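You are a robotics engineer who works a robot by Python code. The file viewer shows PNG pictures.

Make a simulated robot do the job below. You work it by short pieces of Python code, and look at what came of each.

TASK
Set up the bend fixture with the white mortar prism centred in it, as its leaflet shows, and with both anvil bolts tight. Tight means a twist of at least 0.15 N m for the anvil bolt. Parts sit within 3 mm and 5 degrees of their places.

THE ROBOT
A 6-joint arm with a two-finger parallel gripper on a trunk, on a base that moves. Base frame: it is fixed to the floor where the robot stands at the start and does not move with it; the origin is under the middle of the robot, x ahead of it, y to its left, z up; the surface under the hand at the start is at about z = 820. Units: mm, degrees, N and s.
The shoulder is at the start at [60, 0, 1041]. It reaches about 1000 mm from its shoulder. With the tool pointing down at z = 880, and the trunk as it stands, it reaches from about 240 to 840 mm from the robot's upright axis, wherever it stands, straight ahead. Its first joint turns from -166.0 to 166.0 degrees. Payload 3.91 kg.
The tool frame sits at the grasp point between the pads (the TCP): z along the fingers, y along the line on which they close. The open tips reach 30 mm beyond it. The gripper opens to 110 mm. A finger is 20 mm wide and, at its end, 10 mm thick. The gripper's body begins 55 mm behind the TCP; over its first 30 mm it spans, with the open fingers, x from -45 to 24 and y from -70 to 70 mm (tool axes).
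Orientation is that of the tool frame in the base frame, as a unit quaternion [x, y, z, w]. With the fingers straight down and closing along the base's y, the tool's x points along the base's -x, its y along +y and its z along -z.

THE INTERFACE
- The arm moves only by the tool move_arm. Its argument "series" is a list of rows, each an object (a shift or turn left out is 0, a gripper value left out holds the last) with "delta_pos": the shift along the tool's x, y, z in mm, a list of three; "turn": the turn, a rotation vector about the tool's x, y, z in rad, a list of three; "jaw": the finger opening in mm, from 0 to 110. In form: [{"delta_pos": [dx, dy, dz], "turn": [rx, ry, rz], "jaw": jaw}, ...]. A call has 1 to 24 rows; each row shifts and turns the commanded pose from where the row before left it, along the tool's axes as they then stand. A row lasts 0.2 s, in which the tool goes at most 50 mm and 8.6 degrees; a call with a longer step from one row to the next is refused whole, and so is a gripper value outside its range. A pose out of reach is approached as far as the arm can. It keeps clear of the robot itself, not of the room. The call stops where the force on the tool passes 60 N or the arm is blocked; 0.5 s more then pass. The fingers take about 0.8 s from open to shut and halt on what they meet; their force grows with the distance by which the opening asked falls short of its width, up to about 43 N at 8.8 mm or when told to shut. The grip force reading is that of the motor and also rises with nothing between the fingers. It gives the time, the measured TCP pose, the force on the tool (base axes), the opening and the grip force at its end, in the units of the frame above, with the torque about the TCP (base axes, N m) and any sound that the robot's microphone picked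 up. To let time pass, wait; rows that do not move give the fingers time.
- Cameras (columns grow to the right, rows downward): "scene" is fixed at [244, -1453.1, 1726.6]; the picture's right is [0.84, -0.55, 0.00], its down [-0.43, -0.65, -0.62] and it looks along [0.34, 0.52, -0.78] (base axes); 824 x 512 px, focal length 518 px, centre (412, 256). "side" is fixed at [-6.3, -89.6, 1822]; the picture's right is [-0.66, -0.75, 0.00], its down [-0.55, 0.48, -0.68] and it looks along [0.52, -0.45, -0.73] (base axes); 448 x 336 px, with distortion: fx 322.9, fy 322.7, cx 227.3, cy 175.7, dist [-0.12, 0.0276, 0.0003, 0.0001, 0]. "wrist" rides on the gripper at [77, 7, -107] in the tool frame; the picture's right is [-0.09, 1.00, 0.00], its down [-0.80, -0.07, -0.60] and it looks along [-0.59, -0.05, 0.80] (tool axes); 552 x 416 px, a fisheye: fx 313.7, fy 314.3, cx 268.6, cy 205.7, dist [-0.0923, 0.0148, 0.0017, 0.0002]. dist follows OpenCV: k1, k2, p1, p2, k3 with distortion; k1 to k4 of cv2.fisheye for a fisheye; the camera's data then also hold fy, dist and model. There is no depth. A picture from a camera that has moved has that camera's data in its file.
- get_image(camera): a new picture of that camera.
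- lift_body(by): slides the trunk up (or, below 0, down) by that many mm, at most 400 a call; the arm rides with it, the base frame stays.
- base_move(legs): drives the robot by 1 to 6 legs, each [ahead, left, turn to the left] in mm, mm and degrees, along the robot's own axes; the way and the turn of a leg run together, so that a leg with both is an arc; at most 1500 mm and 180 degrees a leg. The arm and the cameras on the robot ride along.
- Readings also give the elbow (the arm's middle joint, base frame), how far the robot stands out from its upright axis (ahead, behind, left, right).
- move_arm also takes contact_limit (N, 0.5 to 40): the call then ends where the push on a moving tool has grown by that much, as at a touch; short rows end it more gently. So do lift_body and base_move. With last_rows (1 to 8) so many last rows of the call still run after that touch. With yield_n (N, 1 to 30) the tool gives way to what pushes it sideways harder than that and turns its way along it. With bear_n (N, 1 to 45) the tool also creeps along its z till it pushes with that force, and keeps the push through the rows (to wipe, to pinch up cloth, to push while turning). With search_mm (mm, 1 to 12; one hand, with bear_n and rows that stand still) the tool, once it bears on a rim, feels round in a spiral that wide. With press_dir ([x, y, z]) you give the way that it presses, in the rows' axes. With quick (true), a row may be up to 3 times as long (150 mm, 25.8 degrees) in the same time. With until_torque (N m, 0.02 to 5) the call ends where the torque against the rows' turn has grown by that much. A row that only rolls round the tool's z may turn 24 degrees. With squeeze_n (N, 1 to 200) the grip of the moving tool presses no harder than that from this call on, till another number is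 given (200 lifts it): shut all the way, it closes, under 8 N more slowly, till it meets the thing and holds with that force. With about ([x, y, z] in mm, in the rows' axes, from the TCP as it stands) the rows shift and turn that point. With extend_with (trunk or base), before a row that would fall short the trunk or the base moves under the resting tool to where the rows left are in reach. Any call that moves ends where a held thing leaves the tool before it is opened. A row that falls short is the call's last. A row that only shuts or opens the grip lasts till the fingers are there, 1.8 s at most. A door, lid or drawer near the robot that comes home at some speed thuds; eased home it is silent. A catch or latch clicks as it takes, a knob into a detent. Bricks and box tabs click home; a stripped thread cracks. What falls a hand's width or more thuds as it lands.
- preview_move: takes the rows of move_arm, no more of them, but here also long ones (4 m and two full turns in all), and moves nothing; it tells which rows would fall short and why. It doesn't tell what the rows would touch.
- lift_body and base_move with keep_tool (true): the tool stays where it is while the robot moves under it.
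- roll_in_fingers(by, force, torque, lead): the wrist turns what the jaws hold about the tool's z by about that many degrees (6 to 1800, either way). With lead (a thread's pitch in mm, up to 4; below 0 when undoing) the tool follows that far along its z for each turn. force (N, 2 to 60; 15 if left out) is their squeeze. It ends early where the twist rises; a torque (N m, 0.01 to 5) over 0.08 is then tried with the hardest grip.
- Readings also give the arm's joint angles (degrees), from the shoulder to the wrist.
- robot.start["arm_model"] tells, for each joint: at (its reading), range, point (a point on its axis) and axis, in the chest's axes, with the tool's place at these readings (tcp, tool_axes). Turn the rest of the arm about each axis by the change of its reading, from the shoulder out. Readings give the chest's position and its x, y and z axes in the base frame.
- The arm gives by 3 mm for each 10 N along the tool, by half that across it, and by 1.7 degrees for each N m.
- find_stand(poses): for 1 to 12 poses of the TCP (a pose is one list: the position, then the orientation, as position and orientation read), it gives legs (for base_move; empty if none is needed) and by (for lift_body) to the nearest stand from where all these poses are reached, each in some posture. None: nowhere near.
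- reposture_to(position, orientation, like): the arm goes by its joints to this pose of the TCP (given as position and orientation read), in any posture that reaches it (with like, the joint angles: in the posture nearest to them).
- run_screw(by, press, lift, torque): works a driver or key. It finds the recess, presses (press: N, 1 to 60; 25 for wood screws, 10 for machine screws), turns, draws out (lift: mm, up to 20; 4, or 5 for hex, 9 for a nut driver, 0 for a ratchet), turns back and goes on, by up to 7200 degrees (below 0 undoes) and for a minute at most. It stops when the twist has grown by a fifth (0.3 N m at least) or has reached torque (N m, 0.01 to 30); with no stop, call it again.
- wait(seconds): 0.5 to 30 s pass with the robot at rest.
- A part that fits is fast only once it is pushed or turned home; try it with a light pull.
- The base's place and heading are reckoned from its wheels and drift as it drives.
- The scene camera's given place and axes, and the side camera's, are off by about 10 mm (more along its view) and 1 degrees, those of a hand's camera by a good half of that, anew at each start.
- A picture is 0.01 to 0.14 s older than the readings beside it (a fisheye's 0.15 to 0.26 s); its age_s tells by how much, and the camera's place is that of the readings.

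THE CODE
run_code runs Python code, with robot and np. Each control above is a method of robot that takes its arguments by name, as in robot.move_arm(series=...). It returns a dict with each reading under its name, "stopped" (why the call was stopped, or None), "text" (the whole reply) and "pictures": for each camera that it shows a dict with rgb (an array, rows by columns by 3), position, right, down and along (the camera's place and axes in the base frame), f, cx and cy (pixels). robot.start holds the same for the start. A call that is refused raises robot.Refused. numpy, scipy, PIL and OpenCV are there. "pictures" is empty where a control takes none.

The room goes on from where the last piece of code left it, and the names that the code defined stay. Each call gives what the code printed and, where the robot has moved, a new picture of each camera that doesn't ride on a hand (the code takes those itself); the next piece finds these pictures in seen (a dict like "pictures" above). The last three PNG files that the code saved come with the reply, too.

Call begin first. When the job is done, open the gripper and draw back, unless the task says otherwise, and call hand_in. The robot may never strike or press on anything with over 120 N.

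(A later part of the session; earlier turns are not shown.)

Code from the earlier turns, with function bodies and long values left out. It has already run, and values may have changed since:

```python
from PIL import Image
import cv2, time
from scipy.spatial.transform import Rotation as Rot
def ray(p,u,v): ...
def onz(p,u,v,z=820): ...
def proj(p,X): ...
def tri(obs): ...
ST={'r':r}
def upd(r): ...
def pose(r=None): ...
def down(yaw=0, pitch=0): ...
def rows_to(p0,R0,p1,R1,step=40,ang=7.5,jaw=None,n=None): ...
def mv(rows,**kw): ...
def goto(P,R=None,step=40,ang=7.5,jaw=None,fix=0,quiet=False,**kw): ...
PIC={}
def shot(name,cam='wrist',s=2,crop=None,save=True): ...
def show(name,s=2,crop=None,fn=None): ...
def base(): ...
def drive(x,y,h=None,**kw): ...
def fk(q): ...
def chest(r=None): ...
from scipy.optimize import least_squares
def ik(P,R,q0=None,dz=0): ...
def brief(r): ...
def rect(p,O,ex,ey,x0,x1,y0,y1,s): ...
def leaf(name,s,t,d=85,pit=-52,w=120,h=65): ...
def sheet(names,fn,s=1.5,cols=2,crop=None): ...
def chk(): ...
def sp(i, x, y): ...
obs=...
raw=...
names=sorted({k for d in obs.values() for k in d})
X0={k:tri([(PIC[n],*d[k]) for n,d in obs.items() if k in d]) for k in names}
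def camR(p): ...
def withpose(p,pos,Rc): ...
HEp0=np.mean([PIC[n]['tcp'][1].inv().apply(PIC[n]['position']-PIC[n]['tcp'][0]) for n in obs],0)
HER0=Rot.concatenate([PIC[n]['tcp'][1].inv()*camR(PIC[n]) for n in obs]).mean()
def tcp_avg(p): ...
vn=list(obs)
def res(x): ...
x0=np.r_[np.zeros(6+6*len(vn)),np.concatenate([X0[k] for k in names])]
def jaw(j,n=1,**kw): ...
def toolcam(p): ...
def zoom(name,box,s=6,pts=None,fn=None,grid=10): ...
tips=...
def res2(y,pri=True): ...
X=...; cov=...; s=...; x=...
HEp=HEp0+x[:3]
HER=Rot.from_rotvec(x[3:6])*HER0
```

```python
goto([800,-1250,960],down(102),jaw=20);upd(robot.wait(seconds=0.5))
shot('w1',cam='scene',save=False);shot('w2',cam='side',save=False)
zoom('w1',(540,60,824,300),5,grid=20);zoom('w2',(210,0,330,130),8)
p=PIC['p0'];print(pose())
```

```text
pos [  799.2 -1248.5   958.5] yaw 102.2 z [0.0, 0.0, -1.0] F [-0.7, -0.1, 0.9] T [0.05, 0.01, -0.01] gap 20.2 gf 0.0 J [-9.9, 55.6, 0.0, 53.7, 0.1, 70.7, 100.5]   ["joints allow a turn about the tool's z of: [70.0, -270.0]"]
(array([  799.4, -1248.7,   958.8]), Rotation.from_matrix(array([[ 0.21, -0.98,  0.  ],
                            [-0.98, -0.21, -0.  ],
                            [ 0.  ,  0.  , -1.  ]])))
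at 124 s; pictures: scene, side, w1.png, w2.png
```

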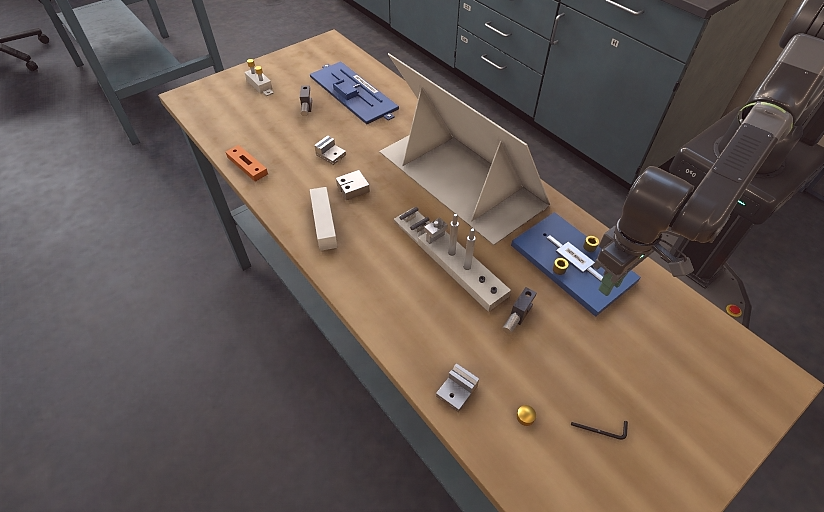

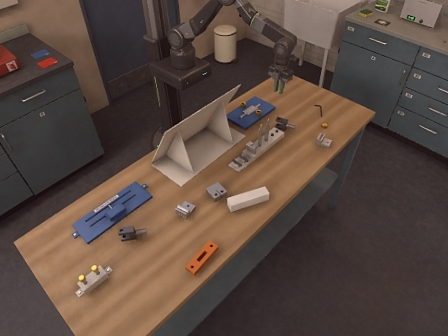

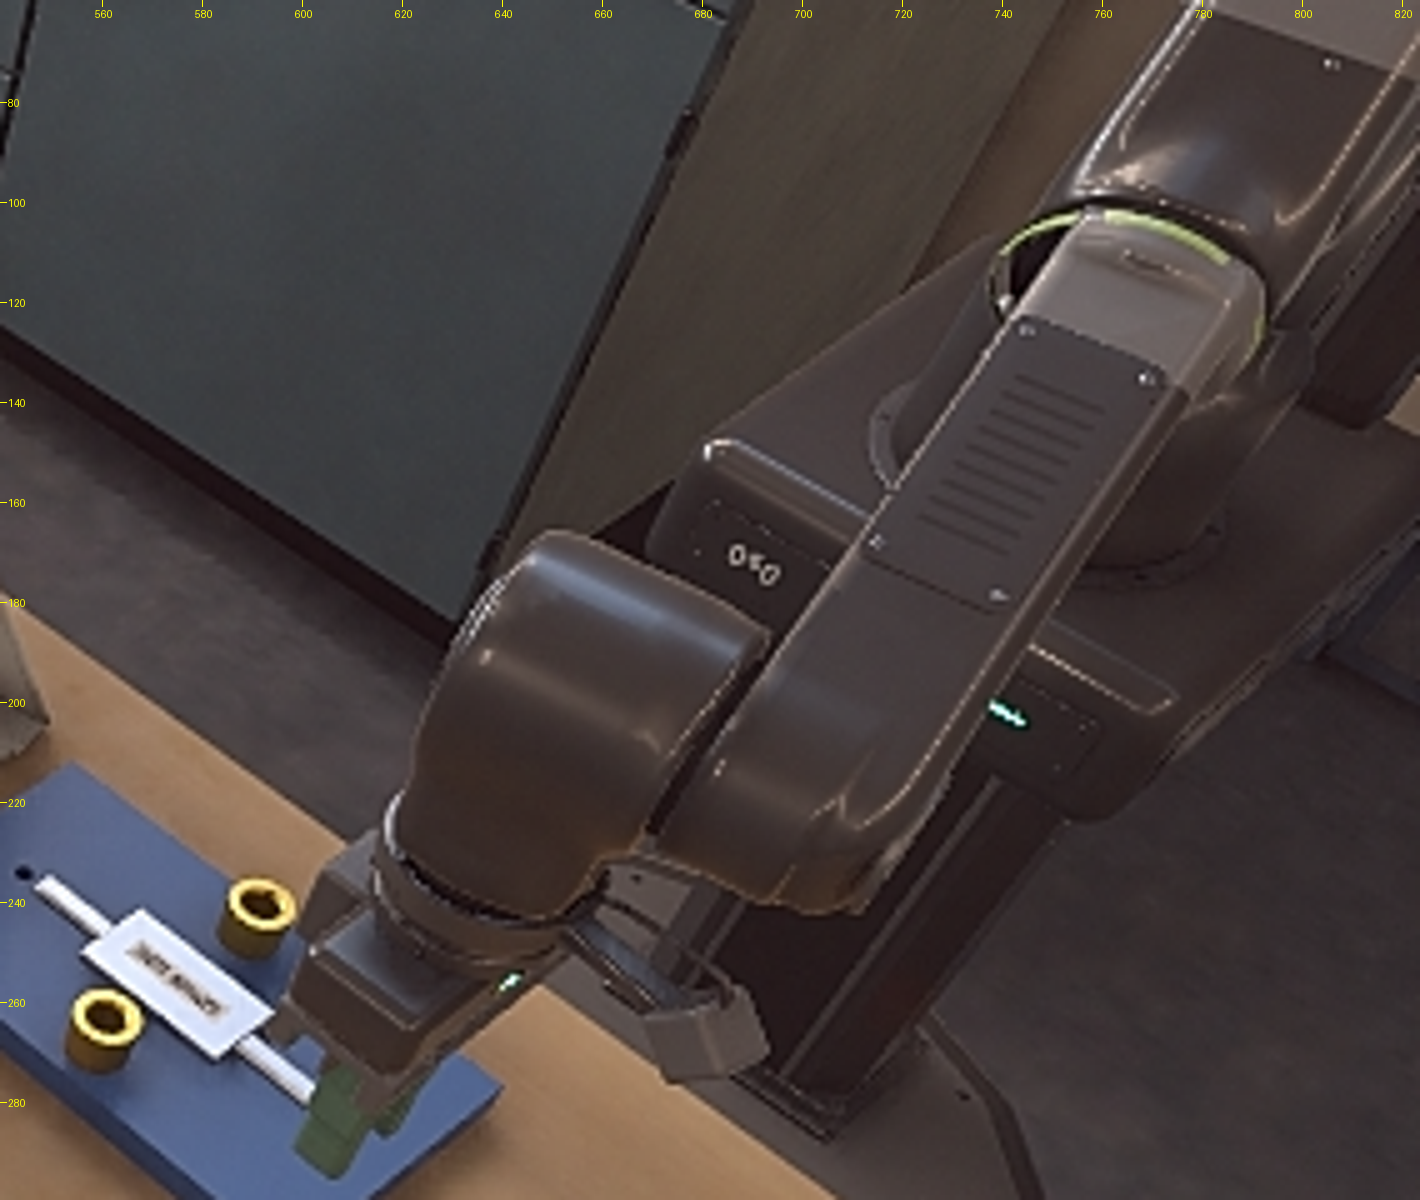

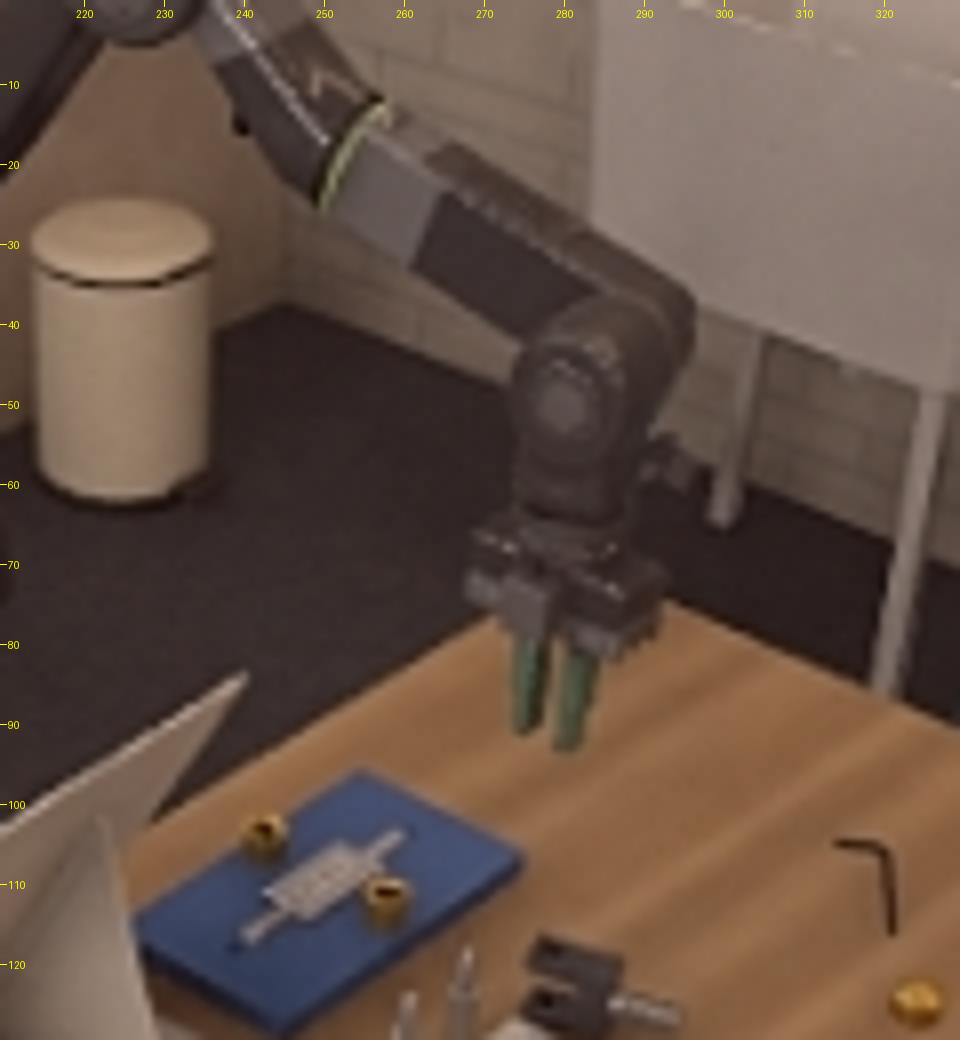

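```python
from PIL import ImageDraw
FR={'o':np.r_[(X['b1'][:2]+X['b2'][:2]+X['h1'][:2]+X['h2'][:2])/4,0],'a':np.degrees(np.arctan2(*(X['h1']-X['h2'])[1::-1]))-90}
print(FR)
def RF():return Rot.from_euler('z',FR['a'],degrees=True)
def W(P):return RF().apply(np.array(P,float))+FR['o']
def F(P):return RF().inv().apply(np.array(P,float)-FR['o'])
def fkpose(r):
    q,Q=fk(r['joint angles']);c,C=chest(r);return C.apply(q)+c,C*Q
def pose(r=None):
    r=r or ST['r']
    P=np.array(r['position'],float);R=Rot.from_quat(r['orientation']);P2,R2=fkpose(r)
    return (P+P2)/2,Rot.concatenate([R,R2]).mean()
def poseF(r=None):
    P,R=pose(r);return F(P),RF().inv()*R
def yawof(R):
    y=R.apply([0,1,0]);return (np.degrees(np.arctan2(y[1],y[0]))-90+180)%360-180
def brief(r):
    p,R=poseF(r);z=R.apply([0,0,1])
    ex=[l for l in r['text'].split('\n') if l.split(':')[0] not in ('time','position','orientation','contact_force','wrist_torque','finger_gap','grasp_force','joint angles','elbow','trunk travel left (down, up)','robot x, y, heading','stands out','chest position','chest axes',"joints allow a turn about the tool's z of")]
    print('F:',p.round(1),'yaw %.1f'%yawof(R),'z',np.round(z,3).tolist(),'force',RF().inv().apply(r['contact_force']).round(1),'T',RF().inv().apply(r['wrist_torque']).round(2),'gap',r['finger_gap'],'gf',r['grasp_force'],'J',r['joint angles'],'STOP:' if r['stopped'] else '',r['stopped'] or '',ex or '')
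def go(P,yaw=None,pit=0,R=None,**kw):
    if R is None and yaw is not None:R=down(yaw,pit)
    return goto(W(P),None if R is None else RF()*R,**kw)
def rel(d,dyaw=0,step=20,ang=7.5,quiet=False,jaw=None,**kw):
    p,R=pose()
    r=mv(rows_to(p,R,p+RF().apply(np.array(d,float)),Rot.from_euler('z',dyaw,degrees=True)*R,step,ang,jaw),**kw)
    if not quiet:brief(r)
    return r
def look(name,s=2,save=True):
    r=upd(robot.wait(seconds=0.5))
    p=dict(robot.get_image(camera='wrist')['pictures']['wrist'])
    P,R=pose(r);R2=camR(p)*HER0.inv();Rm=Rot.concatenate([R,R,R2]).mean()
    Pm=(2*P+p['position']-Rm.apply(HEp0))/3
    P,R=F(Pm),RF().inv()*Rm
    q=withpose(p,P+R.apply(HEp),R*HER);q['tcp']=(P,R);q['gap']=r['finger_gap'];PIC[name]=q
    if save:show(name,s)
    return q
def top(name,c,z,w=50,h=None,s=8,grid=10,fn=None,polys=None,gain=1,save=True):
    p=PIC[name];h=h or w
    im=rect(p,[0,0,z],np.array([1,0,0]),np.array([0,1,0]),c[0]-w,c[0]+w,c[1]-h,c[1]+h,s)
    im=Image.fromarray(np.clip(im*float(gain),0,255).astype(np.uint8));d=ImageDraw.Draw(im)
    fx=lambda x:(x-c[0]+w)*s;fy=lambda y:(c[1]+h-y)*s
    if grid:
        xs=np.arange(np.ceil((c[0]-w)/grid)*grid,c[0]+w,grid);ys=np.arange(np.ceil((c[1]-h)/grid)*grid,c[1]+h,grid)
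        for x in xs:d.text((fx(x)-10,2),'%d'%x,fill='yellow')
        for y in ys:d.text((2,fy(y)-5),'%d'%y,fill='yellow')
        for x in xs:
            for y in ys:d.line([fx(x)-2,fy(y),fx(x)+2,fy(y)],fill='cyan');d.line([fx(x),fy(y)-2,fx(x),fy(y)+2],fill='cyan')
    for pl in polys or []:
        pl=np.array(pl,float);o=p['position']
        if pl.shape[1]==3:pl=o+(pl-o)*((z-o[2])/(pl[:,2]-o[2]))[:,None]
        d.line([(fx(a[0]),fy(a[1])) for a in pl],fill='red')
    if save:im.save((fn or name+'_t')+'.png')
    return im
def hcat(ims,fn):
    o=Image.new('RGB',(sum(i.width for i in ims),max(i.height for i in ims)));x=0
    for i in ims:o.paste(i,(x,0));x+=i.width
    o.save(fn+'.png')
def driveF(x,y,h=None,**kw):
    P=W([x,y,0]);r=drive(P[0],P[1],None if h is None else h+FR['a'],**kw);b=base();print('baseF',F([b[0],b[1],0]),(b[2]-FR['a'])%360);return r
b=base();print(F([b[0],b[1],0]),F([1010.5,-1138.7,820]),F([480,-1237,820]))
go([60,-170,1080],180,jaw=110)
driveF(470,-70,180)
go([-230,-70,1020],180);look('a4')
```

```text
{'o': array([  848.91, -1116.7 ,     0.  ]), 'a': np.float64(12.146185088330725)}
[634.12 -60.68   0.  ] [153.35 -55.51 820.  ] [-385.96  -39.99  820.  ]
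F: [  59.6 -171.7 1078.4] yaw 179.9 z [-0.004, 0.006, -1.0] force [ 0.6 -0.9 -0.2] T [-0.02  0.    0.02] gap 109.7 gf 0.0 J [-18.3, 33.1, 0.0, 73.7, -0.4, 73.0, 19.1]   
base [1323.7, -1084.0, -167.8] [1323.5, -1084.1, -167.8] None
baseF [470.83 -67.99   0.  ] 180.05381491166926
F: [-225.7  -69.  1021.8] yaw -179.8 z [0.001, -0.004, -1.0] force [-0.5 -0.1  0.5] T [-0.   -0.01 -0.02] gap 109.7 gf 0.1 J [-5.6, 49.8, 0.0, 54.1, 0.2, 76.1, 5.3]
at 131 s; pictures: scene, side, a4.png
```

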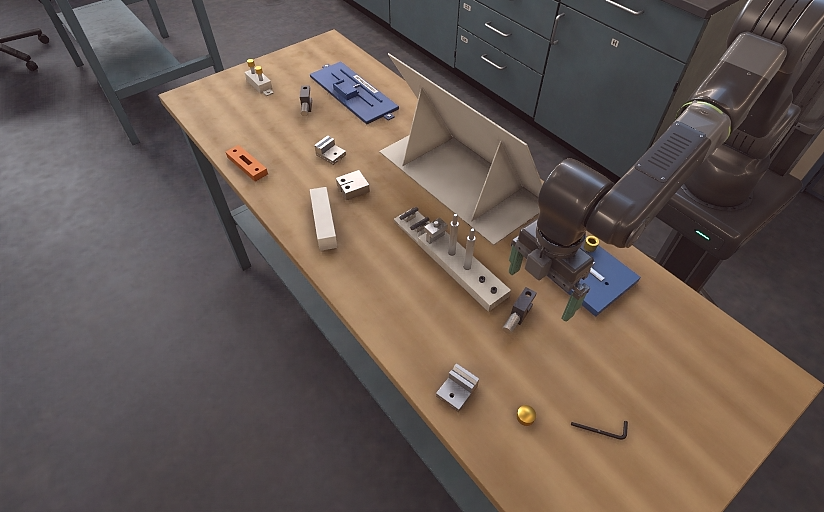

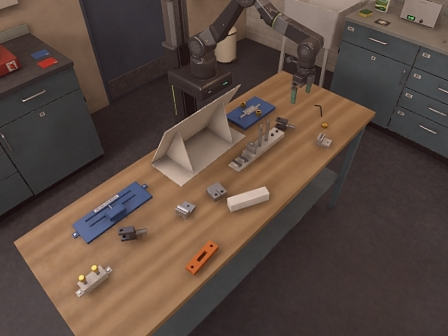

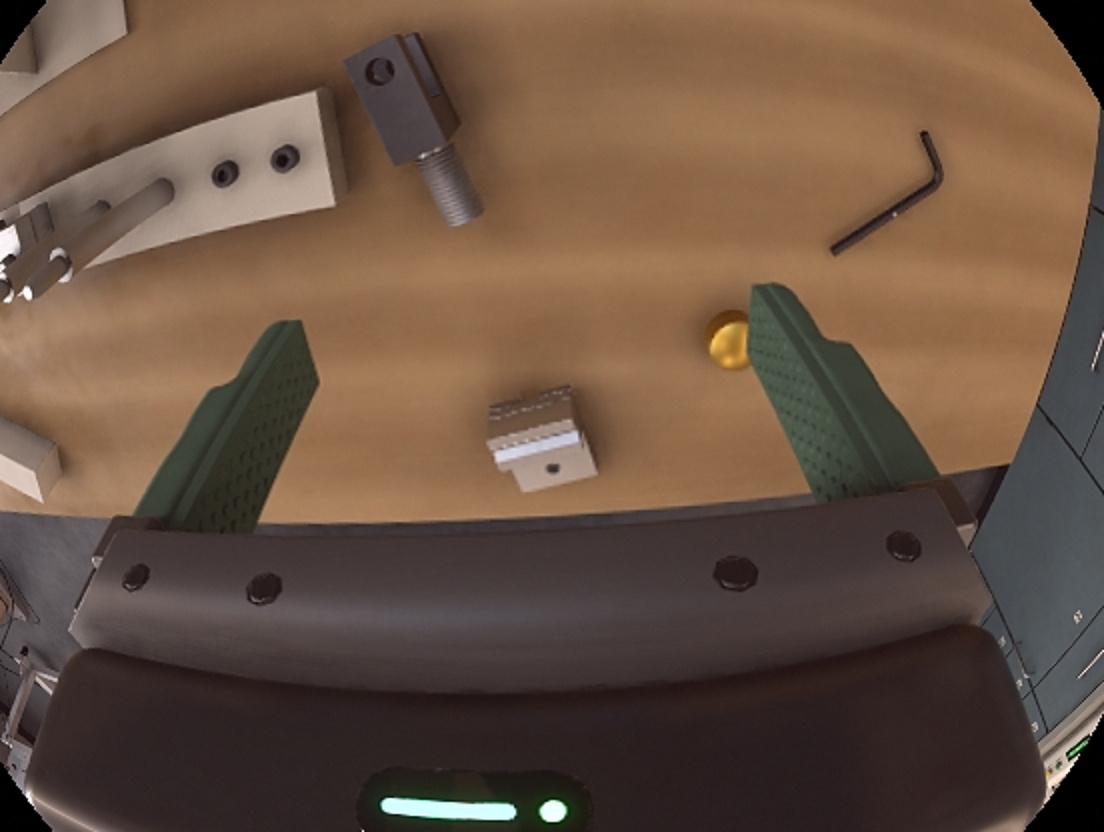

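```python
driveF(445,-50,180)
go([-330,-60,930],188);look('a5')
go([-335,-70,925],120);look('a6')
hcat([top('a5',(-380,-60),834,50,s=8,save=False),top('a6',(-380,-60),834,50,s=8,save=False)],'t')
```

```text
base [1294.7, -1075.2, -168.0] [1294.7, -1075.2, -168.0] None
baseF [444.55 -53.23   0.  ] 179.85381491166928
F: [-332.3  -58.9  932.5] yaw -172.2 z [-0.0, -0.003, -1.0] force [-0.2  0.  -0.6] T [0.02 0.02 0.01] gap 109.7 gf 0.1 J [-5.7, 66.3, 0.0, 36.2, 0.2, 77.4, -2.2]   
F: [-332.6  -71.1  924.1] yaw 120.2 z [0.007, 0.006, -1.0] force [0.2 0.7 0.2] T [0.01 0.01 0.  ] gap 109.7 gf 0.0 J [-6.8, 67.1, 0.0, 36.1, -0.3, 77.1, 66.5]
at 138 s; pictures: scene, side, a5.png, a6.png, t.png
```

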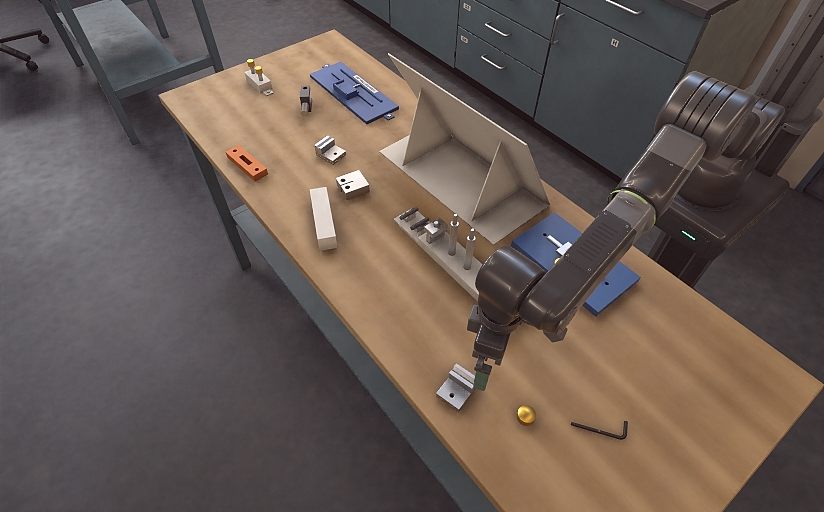

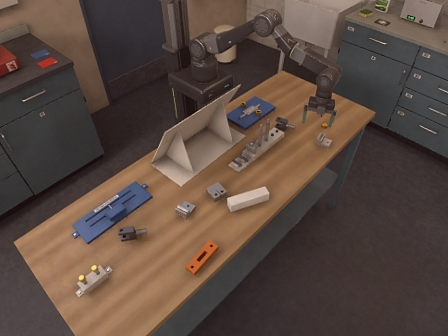

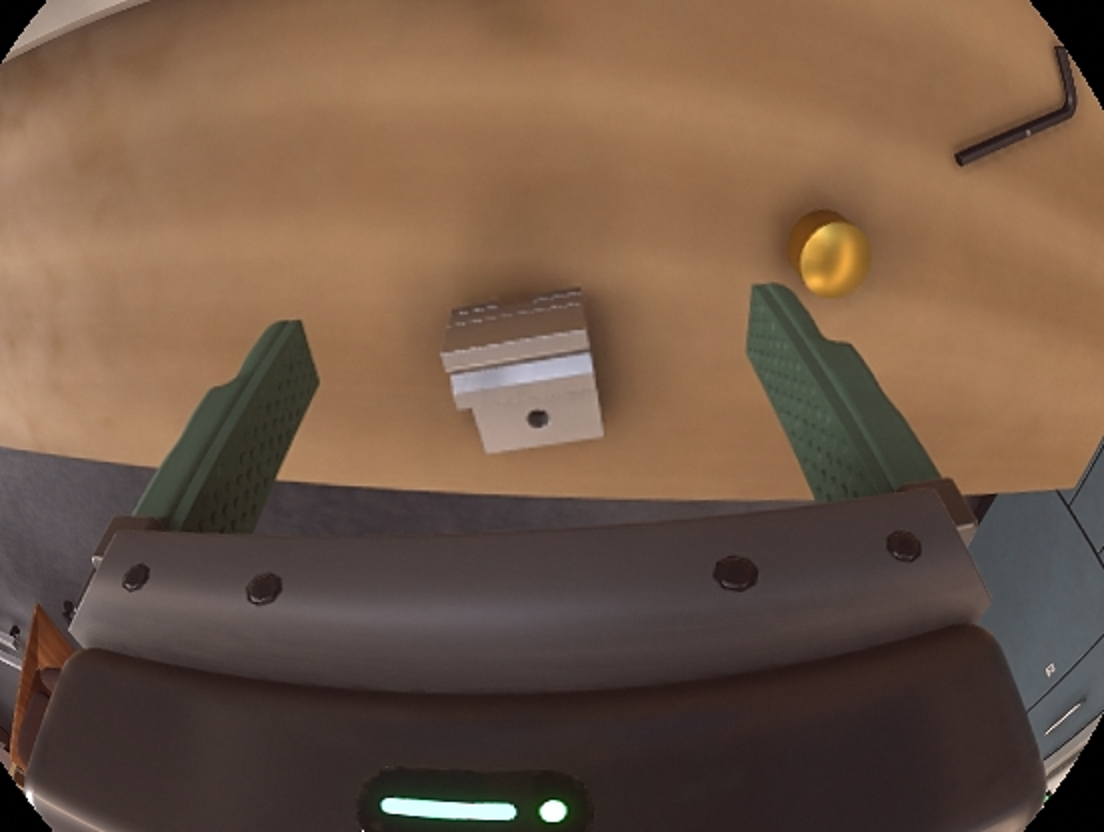

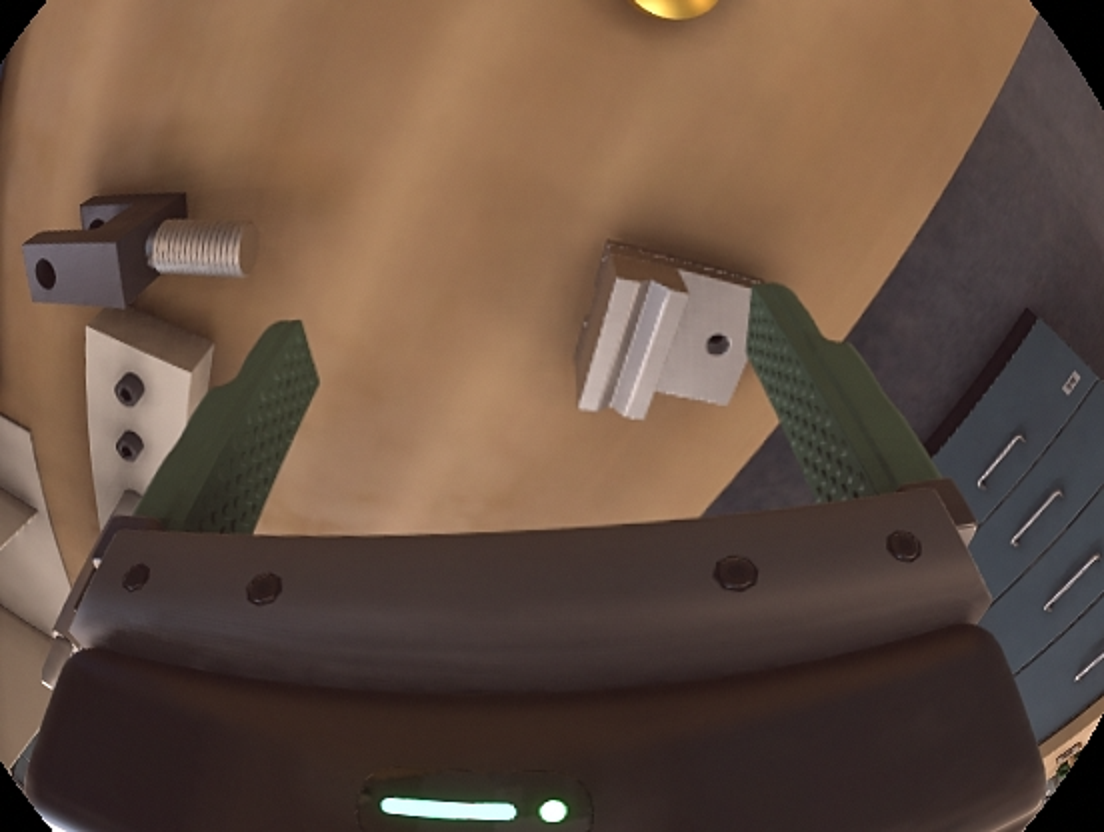

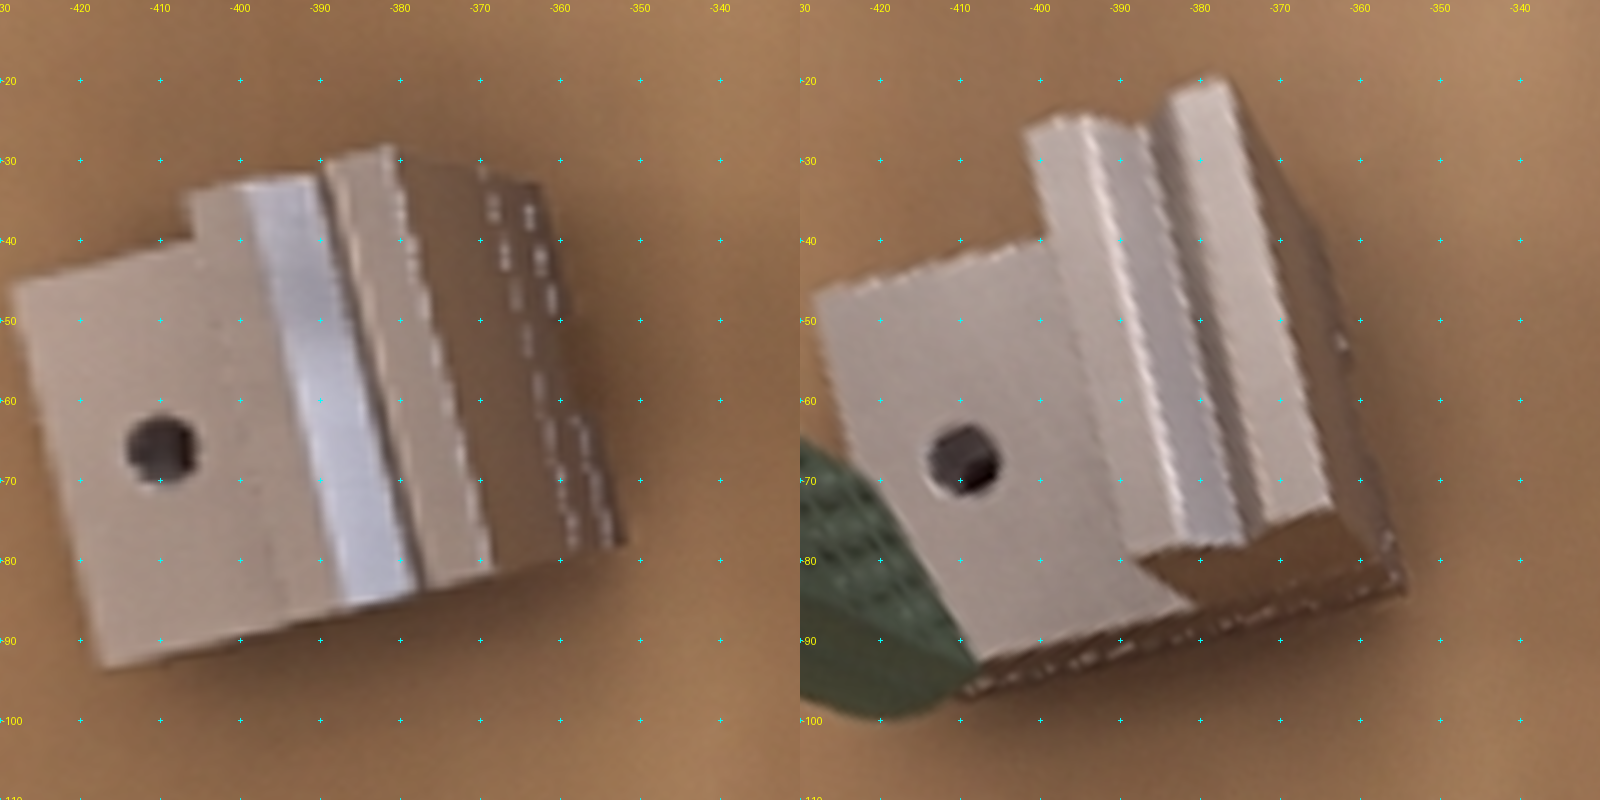

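```python
def triP(*obs):
    A=np.zeros((3,3));b=np.zeros(3);L=[]
    for n,P in obs:
        o=PIC[n]['position'];d=np.array(P,float)-o;d/=np.linalg.norm(d);M=np.eye(3)-np.outer(d,d);A+=M;b+=M@o;L.append((M,o))
    X=np.linalg.solve(A,b);return X,round(max(np.linalg.norm(M@(X-o)) for M,o in L),2)
def atz(n,P,z):
    o=PIC[n]['position'];P=np.array(P,float);return o+(P-o)*(z-o[2])/(P[2]-o[2])
for a,b in [((-381,-28),(-377,-19.5)),((-368.3,-81.5),(-363.5,-73.3)),((-407.3,-34),(-402,-26)),((-351.5,-78),(-354,-84.3)),((-409.7,-66.3),(-409.5,-67.4)),((-428.5,-45.5),(-428.6,-46.5))]:
    print(triP(('a5',a+(834,)),('a6',b+(834,))))
def ikF(P,yaw,pit=0,dz=0):return ik(W(P),RF()*down(yaw,pit),None,dz)
print(ikF([-382,-61,856],193),ikF([-382,-61,920],193),ST['r']['chest position'])
```

```text
(array([-370.26,  -30.73,  851.9 ]), np.float64(0.06))
(array([-358.15,  -79.5 ,  852.37]), np.float64(0.23))
(array([-393.27,  -36.48,  852.31]), np.float64(0.49))
(array([-358.26,  -79.64,  818.41]), np.float64(0.35))
(array([-410.9 ,  -66.47,  831.96]), np.float64(0.28))
(array([-430.08,  -45.41,  831.93]), np.float64(0.13))
(array([-5.57, 80.61,  0.  , 18.21, -0.  , 81.11, -7.51]), np.float64(1.7070750784110524e-13)) (array([-5.57, 76.75,  0.  , 16.17, -0.  , 87.  , -7.51]), np.float64(4.611162011088851e-13)) [1294.1, -1075.0, 1047.0]
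at 138 s; pictures: none, as the robot has not moved
```

```python
go([-365,-56,905],193.8,jaw=76)
go([-381.7,-59.4,895],193.8,fix=1)
r=go([-381.7,-59.4,857],193.8,contact_limit=8)
look('g')
```

```text
F: [-364.9  -55.8  904. ] yaw -166.2 z [-0.004, -0.001, -1.0] force [-0.7 -0.3 -0.3] T [ 0.02 -0.   -0.03] gap 75.8 gf 0.2 J [-5.3, 73.6, 0.0, 25.5, 0.0, 80.6, -8.5]   
F: [-382.2  -59.1  895.1] yaw -166.3 z [-0.004, -0.001, -1.0] force [ 0.8 -0.3 -0.7] T [ 0.02  0.01 -0.03] gap 75.8 gf 0.1 J [-5.4, 78.0, 0.0, 17.6, 0.0, 84.1, -8.4]   
F: [-380.   -61.3  858.7] yaw -166.4 z [0.006, -0.005, -1.0] force [ 0.6  0.7 -0.9] T [-0.02  0.01  0.03] gap 75.8 gf 0.1 J [-5.4, 80.2, 0.0, 18.7, 0.3, 81.3, -8.4]
at 144 s; pictures: scene, side, g.png
```

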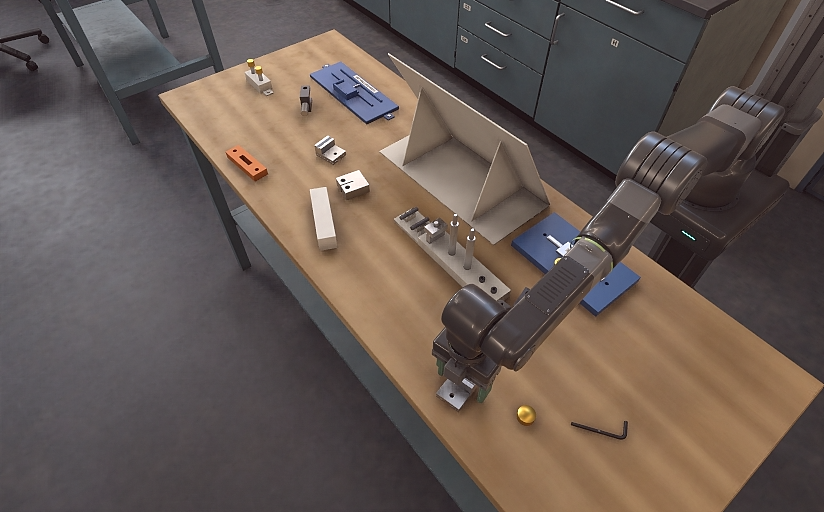

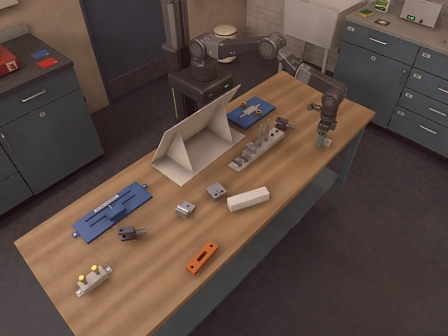

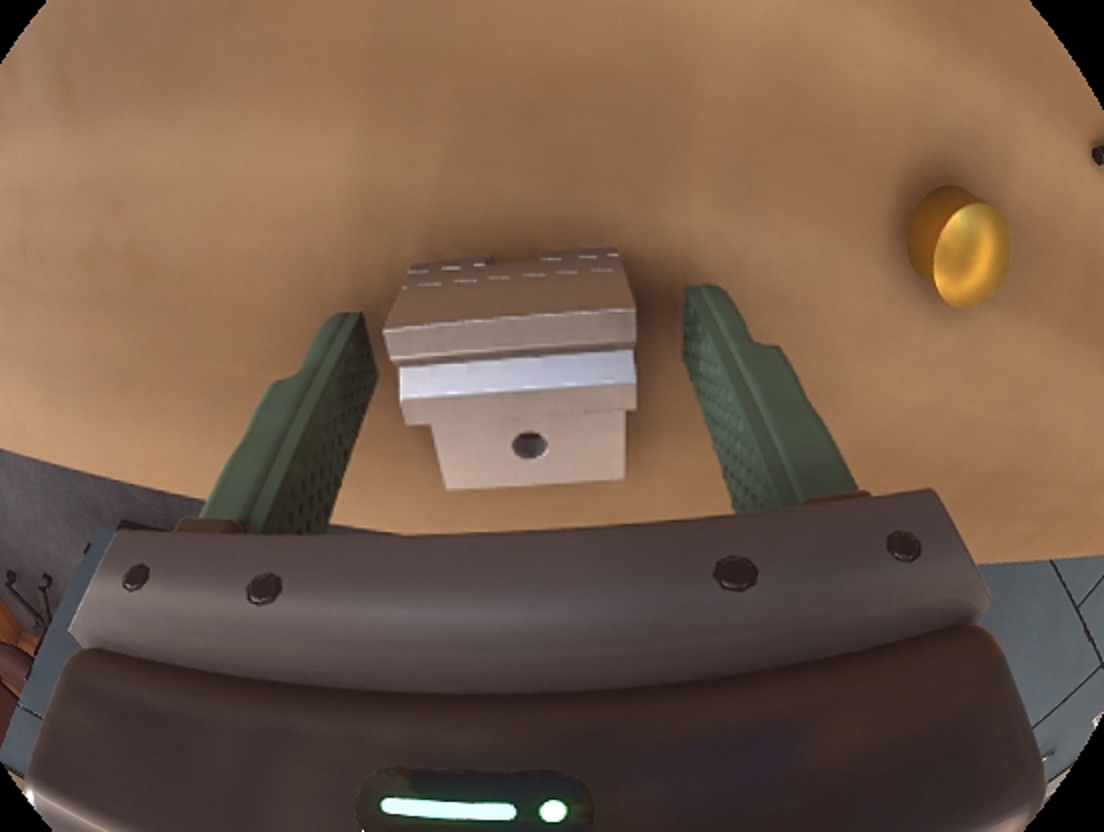

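```python
def px2(u,v):return (u/2-.25,v/2-.25)
def pnp(name,mp,uv,x0,free=(0,1,2,3,4,5),cam=None):
    p=cam or PIC[name];mp=np.array(mp,float);uv=np.array(uv,float);x0=np.array(x0,float)
    def full(y):
        x=x0.copy();x[list(free)]=y;return x
    def f(y):
        x=full(y);return (proj(p,Rot.from_euler('zyx',x[3:],degrees=True).apply(mp)+x[:3])-uv).ravel()
    s=least_squares(f,x0[list(free)]);return full(s.x),round(float(np.sqrt(np.mean(s.fun**2))),2)
# anvil frame: origin inner face bottom centre, +x toward the foot
AN=[(0,-25,34),(0,25,34),(0,-25,0),(0,25,0),(48,0,14),(62,-25,14),(62,25,14)]
uv=[px2(*a) for a in [(384,330),(635,308),(412,264),(616,247),(530,445),(447,490),(626,478)]]
x,e=pnp('g',AN,uv,[-364,-55,818.4,193.8,0,0],free=(0,1,2,3));print(x,e,PIC['g']['tcp'][0])
Ra=Rot.from_euler('z',x[3],degrees=True);d=Ra.inv().apply(PIC['g']['tcp'][0]-x[:3]);print('tcp in anvil frame',d)
rel(Ra.apply([18-d[0],-d[1],38-d[2]]))
r=jaw(0,squeeze_n=200);brief(r)
r=rel([0,0,0]);
r=rel([15,0,60],step=10);r=upd(robot.wait(seconds=1));brief(r)
look('g2')
```

```text
[-364.69  -56.09  818.09  193.9     0.      0.  ] 0.23 [-380.36  -61.2   858.37]
tcp in anvil frame [16.44  1.19 40.28]
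F: [-382.2  -60.4  856. ] yaw -166.4 z [0.005, -0.005, -1.0] force [-0.4 -0.2  0.9] T [-0.   -0.02 -0.01] gap 75.8 gf 0.1 J [-5.3, 81.0, 0.0, 17.3, 0.3, 81.8, -8.5]   
F: [-383.   -60.3  856.2] yaw -166.3 z [-0.001, 0.001, -1.0] force [-0.9 -0.   0.5] T [-0.   -0.05  0.  ] gap 50.0 gf 43.0 J [-5.4, 80.8, 0.0, 17.9, 0.0, 81.2, -8.4]   ['mean force: [0.04, -0.25, 0.4]']
F: [-383.1  -60.4  856.5] yaw -166.3 z [-0.001, 0.001, -1.0] force [0.9 0.  0.5] T [-0.06  0.15 -0.01] gap 50.0 gf 42.4 J [-5.4, 80.8, 0.0, 17.8, 0.0, 81.3, -8.4]   ['mean force: [0.92, -0.47, 0.29]']
F: [-368.5  -60.2  914.5] yaw -166.3 z [0.005, -0.001, -1.0] force [-0.   0.4 -4.1] T [-0.01  0.03 -0.03] gap 50.0 gf 43.0 J [-5.5, 74.1, 0.0, 22.7, 0.1, 83.3, -8.3]   
F: [-368.5  -60.1  915. ] yaw -166.3 z [0.005, -0.001, -1.0] force [-0.3  0.3 -4.3] T [-0.02 -0.02 -0.01] gap 50.0 gf 42.9 J [-5.5, 74.0, 0.0, 22.8, 0.1, 83.3, -8.3]   ['mean force: [0.12, 0.13, -4.56]']
at 149 s; pictures: scene, side, g2.png
```

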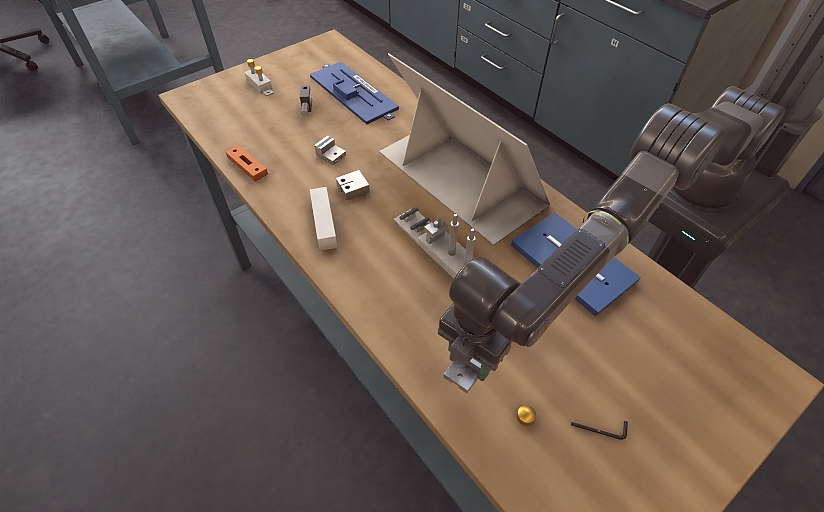

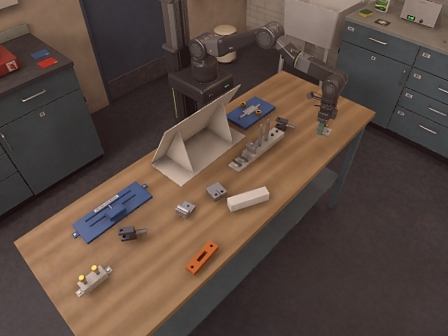

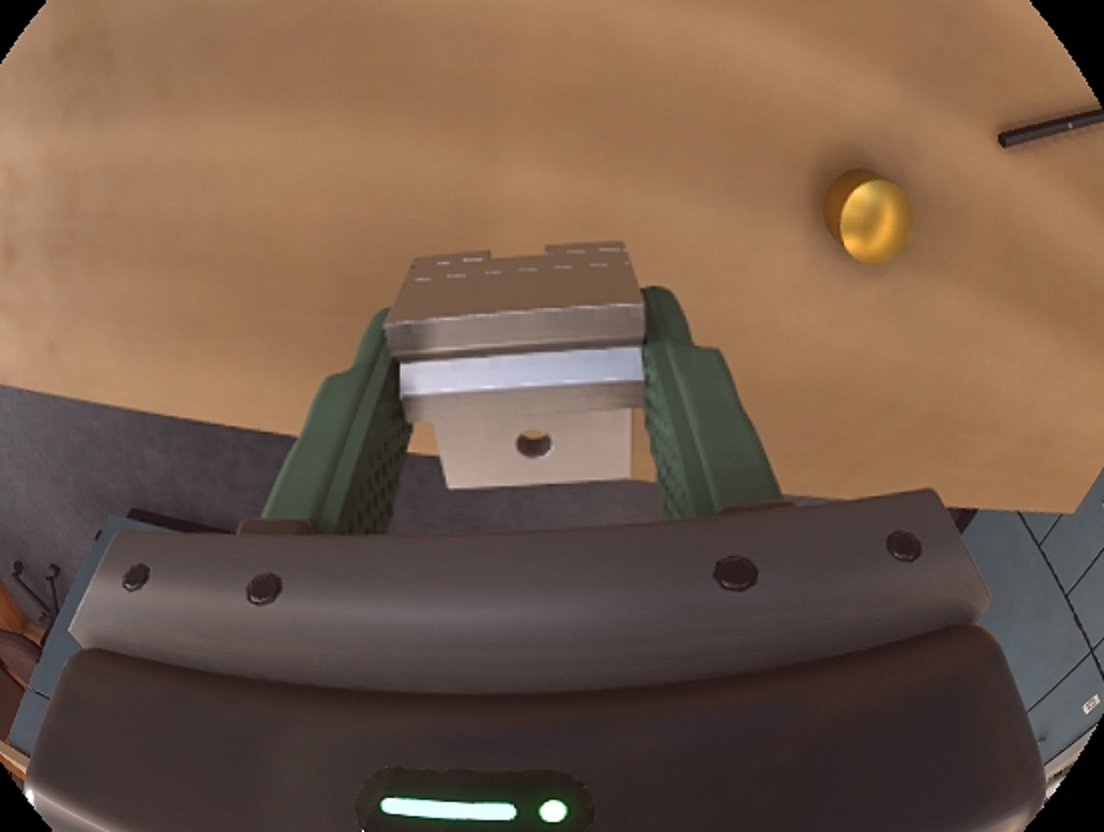

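```python
def TC():return withpose(PIC['g2'],HEp,HER)
from scipy.ndimage import map_coordinates,gaussian_filter
def seg(a,b,d=3,m=1.5):
    a=np.array(a,float);b=np.array(b,float);L=np.linalg.norm(b-a);t=(b-a)/L
    s=np.linspace(m,L-m,max(2,int(L/d)));return np.c_[a+s[:,None]*t,np.tile(t,(len(s),1))]
def circ(c,r,n=24,a0=0,a1=360):
    a=np.radians(np.linspace(a0,a1,n,endpoint=False));z=0*a
    return np.c_[c[0]+r*np.cos(a),c[1]+r*np.sin(a),c[2]+z,-np.sin(a),np.cos(a),z]
def box(x0,x1,y0,y1,z,d=3):
    c=[(x0,y0,z),(x1,y0,z),(x1,y1,z),(x0,y1,z)];return np.vstack([seg(c[i],c[(i+1)%4],d) for i in range(4)])
def xf(x,P):return Rot.from_euler('zyx',x[3:6],degrees=True).apply(P)+x[:3]
def bodymask(p,extra=None,tcp=True):
    m=np.zeros((416,552),np.uint8);g=p['gap']/2;q=withpose(p,HEp,HER)
    cv2.fillPoly(m,[np.array([(0,416),(20,330),(50,252),(240,262),(478,236),(500,300),(552,416)],np.int32)],1)
    for sg in (1,-1):
        for zz,th in [((31,0),11),((15,-60),17)]:
            P=[(x,sg*(g+y),z) for x in (-10.5,10.5) for y in (0,th) for z in zz]
            cv2.fillConvexPoly(m,cv2.convexHull(proj(q,P).astype(np.int32)),1)
    for P in extra or []:cv2.fillConvexPoly(m,cv2.convexHull(proj(p,P).astype(np.int32)),1)
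    m=cv2.dilate(m,np.ones((5,5),np.uint8));m[:3]=1;m[:,:3]=1;m[:,-3:]=1
    return m
def efit(name,model,x0,free=(0,1,2,3),Ls=(6,4,2.5,2),cam=None,mask=None,draw=None,thr=6,zs=3):
    p=cam or PIC[name];img=gaussian_filter(PIC[name]['rgb'].astype(float),(0.6,0.6,0));x=np.array(x0,float);free=list(free)
    mod=model if callable(model) else (lambda x:model)
    for L in Ls:
        M=mod(x);uv=proj(p,xf(x,M[:,:3]));t=proj(p,xf(x,M[:,:3]+0.1*M[:,3:]))-uv;t/=np.linalg.norm(t,axis=1)[:,None];n=np.c_[-t[:,1],t[:,0]]
        ok=(uv[:,0]>3)&(uv[:,0]<548)&(uv[:,1]>3)&(uv[:,1]<412)
        if mask is not None:ok[ok]&=mask[uv[ok,1].astype(int),uv[ok,0].astype(int)]==0
        s=np.arange(-L-.5,L+.51,.25);pr=0
        for o in (-.7,0,.7):
            q=uv[:,None,:]+s[None,:,None]*n[:,None,:]+o*t[:,None,:]
            pr=pr+np.stack([map_coordinates(img[...,c],[q[...,1],q[...,0]],order=1,mode='nearest') for c in range(3)],-1)/3
        g=np.linalg.norm(pr[:,4:]-pr[:,:-4],axis=-1);s=s[2:-2]
        k=np.argmax(g*np.exp(-.5*(s/(L*.9))**2),1);ok&=(k>0)&(k<len(s)-1)&(g.max(1)>thr)
        wv=np.clip(g-0.6*g[np.arange(len(k)),k][:,None],0,None)*(np.abs(s[None]-s[k][:,None])<=1.3)
        off=(wv*s).sum(1)/np.maximum(wv.sum(1),1e-9);tg=uv+off[:,None]*n
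        def f(y):
            xx=x.copy();xx[free]=y;return ((proj(p,xf(xx,mod(xx)[ok,:3]))-tg[ok])*n[ok]).sum(1)
        r=least_squares(f,x[free],loss='cauchy',f_scale=0.4);x[free]=r.x
    if draw:
        uv=proj(p,xf(x,mod(x)[ok,:3]));b=(max(0,int(uv[:,0].min())-15),max(0,int(uv[:,1].min())-15),min(552,int(uv[:,0].max())+15),min(416,int(uv[:,1].max())+15))
        zoom(name,b,zs,uv,fn=draw,grid=0)
    return x,(int(ok.sum()),round(float(np.median(np.abs(r.fun))),2),round(float(np.mean(np.abs(r.fun)<0.7)),2))
# held anvil, in the tool frame
ANM=np.vstack([seg((0,-25,34),(0,25,34),2),seg((0,-25,0),(0,-8,0),2),seg((0,8,0),(0,25,0),2),seg((0,-25,0),(0,-25,34),2),seg((0,25,0),(0,25,34),2),circ((48,0,14),4.5,16),seg((62,-25,14),(62,25,14),2),seg((62,-25,14),(40,-25,14),2),seg((62,25,14),(40,25,14),2)])
def heldfit(name,model,x0,**kw):
    # frame H = tool frame turned so that z is up and x is -tool x
    Rh=Rot.from_quat([0,1,0,0]);cam=withpose(PIC[name],Rh.apply(HEp),Rh*HER)
    return efit(name,model,x0,cam=cam,**kw)
xa,e=heldfit('g2',ANM,[-18,0,-38,0,0,0],free=range(6),draw='d1');print(xa,e)
go([-300,-90,980],193);go([0,-60,975],90)
look('q1')
def PLM(x):
    return np.vstack([box(-70,70,-120,120,0,5),circ((50,0,x[6]),x[7]),circ((-50,0,x[6]),x[7]),circ((0,86,0),x[8],12),circ((0,-86,0),x[8],12),box(-x[9],x[9],-x[10],x[10],x[11])])
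def heldpts(name,xh,P):
    Pt,R=PIC[name]['tcp'];return (R*Rot.from_quat([0,1,0,0])).apply(xf(xh,np.array(P,float)))+Pt
ANB=[(a,b,c) for a in (0,62) for b in (-25,25) for c in (0,34)]
m=bodymask(PIC['q1'],[heldpts('q1',xa,ANB)])
xp,e=efit('q1',PLM,[0,0,838.4,0,0,0,22,12.5,3.4,20,38,7],Ls=(10,8,6,4,2.5,2),mask=m,draw='d2');print(xp,e)
```

```text
[-19.    -0.12 -37.61  -0.25  -0.27  -0.46] (138, 0.13, 0.99)
F: [-298.5  -89.9  979.8] yaw -166.8 z [0.001, -0.003, -1.0] force [-0.1  0.2 -5. ] T [ 0.   -0.07 -0.01] gap 50.0 gf 43.0 J [-8.5, 58.7, 0.0, 44.0, 0.1, 77.3, -4.8]   
F: [  1.4 -59.5 975.1] yaw 89.8 z [-0.0, 0.003, -1.0] force [ 0.4 -0.1 -4. ] T [0.02 0.01 0.01] gap 50.0 gf 42.9 J [-10.9, 26.0, 0.0, 105.6, -0.3, 48.4, 101.3]   
[  2.02   0.16 840.06  -0.11   0.     0.    22.    12.5    3.4   20.    38.     7.  ] (82, 0.06, 0.87)
at 154 s; pictures: scene, side, d1.png, q1.png, d2.png
```

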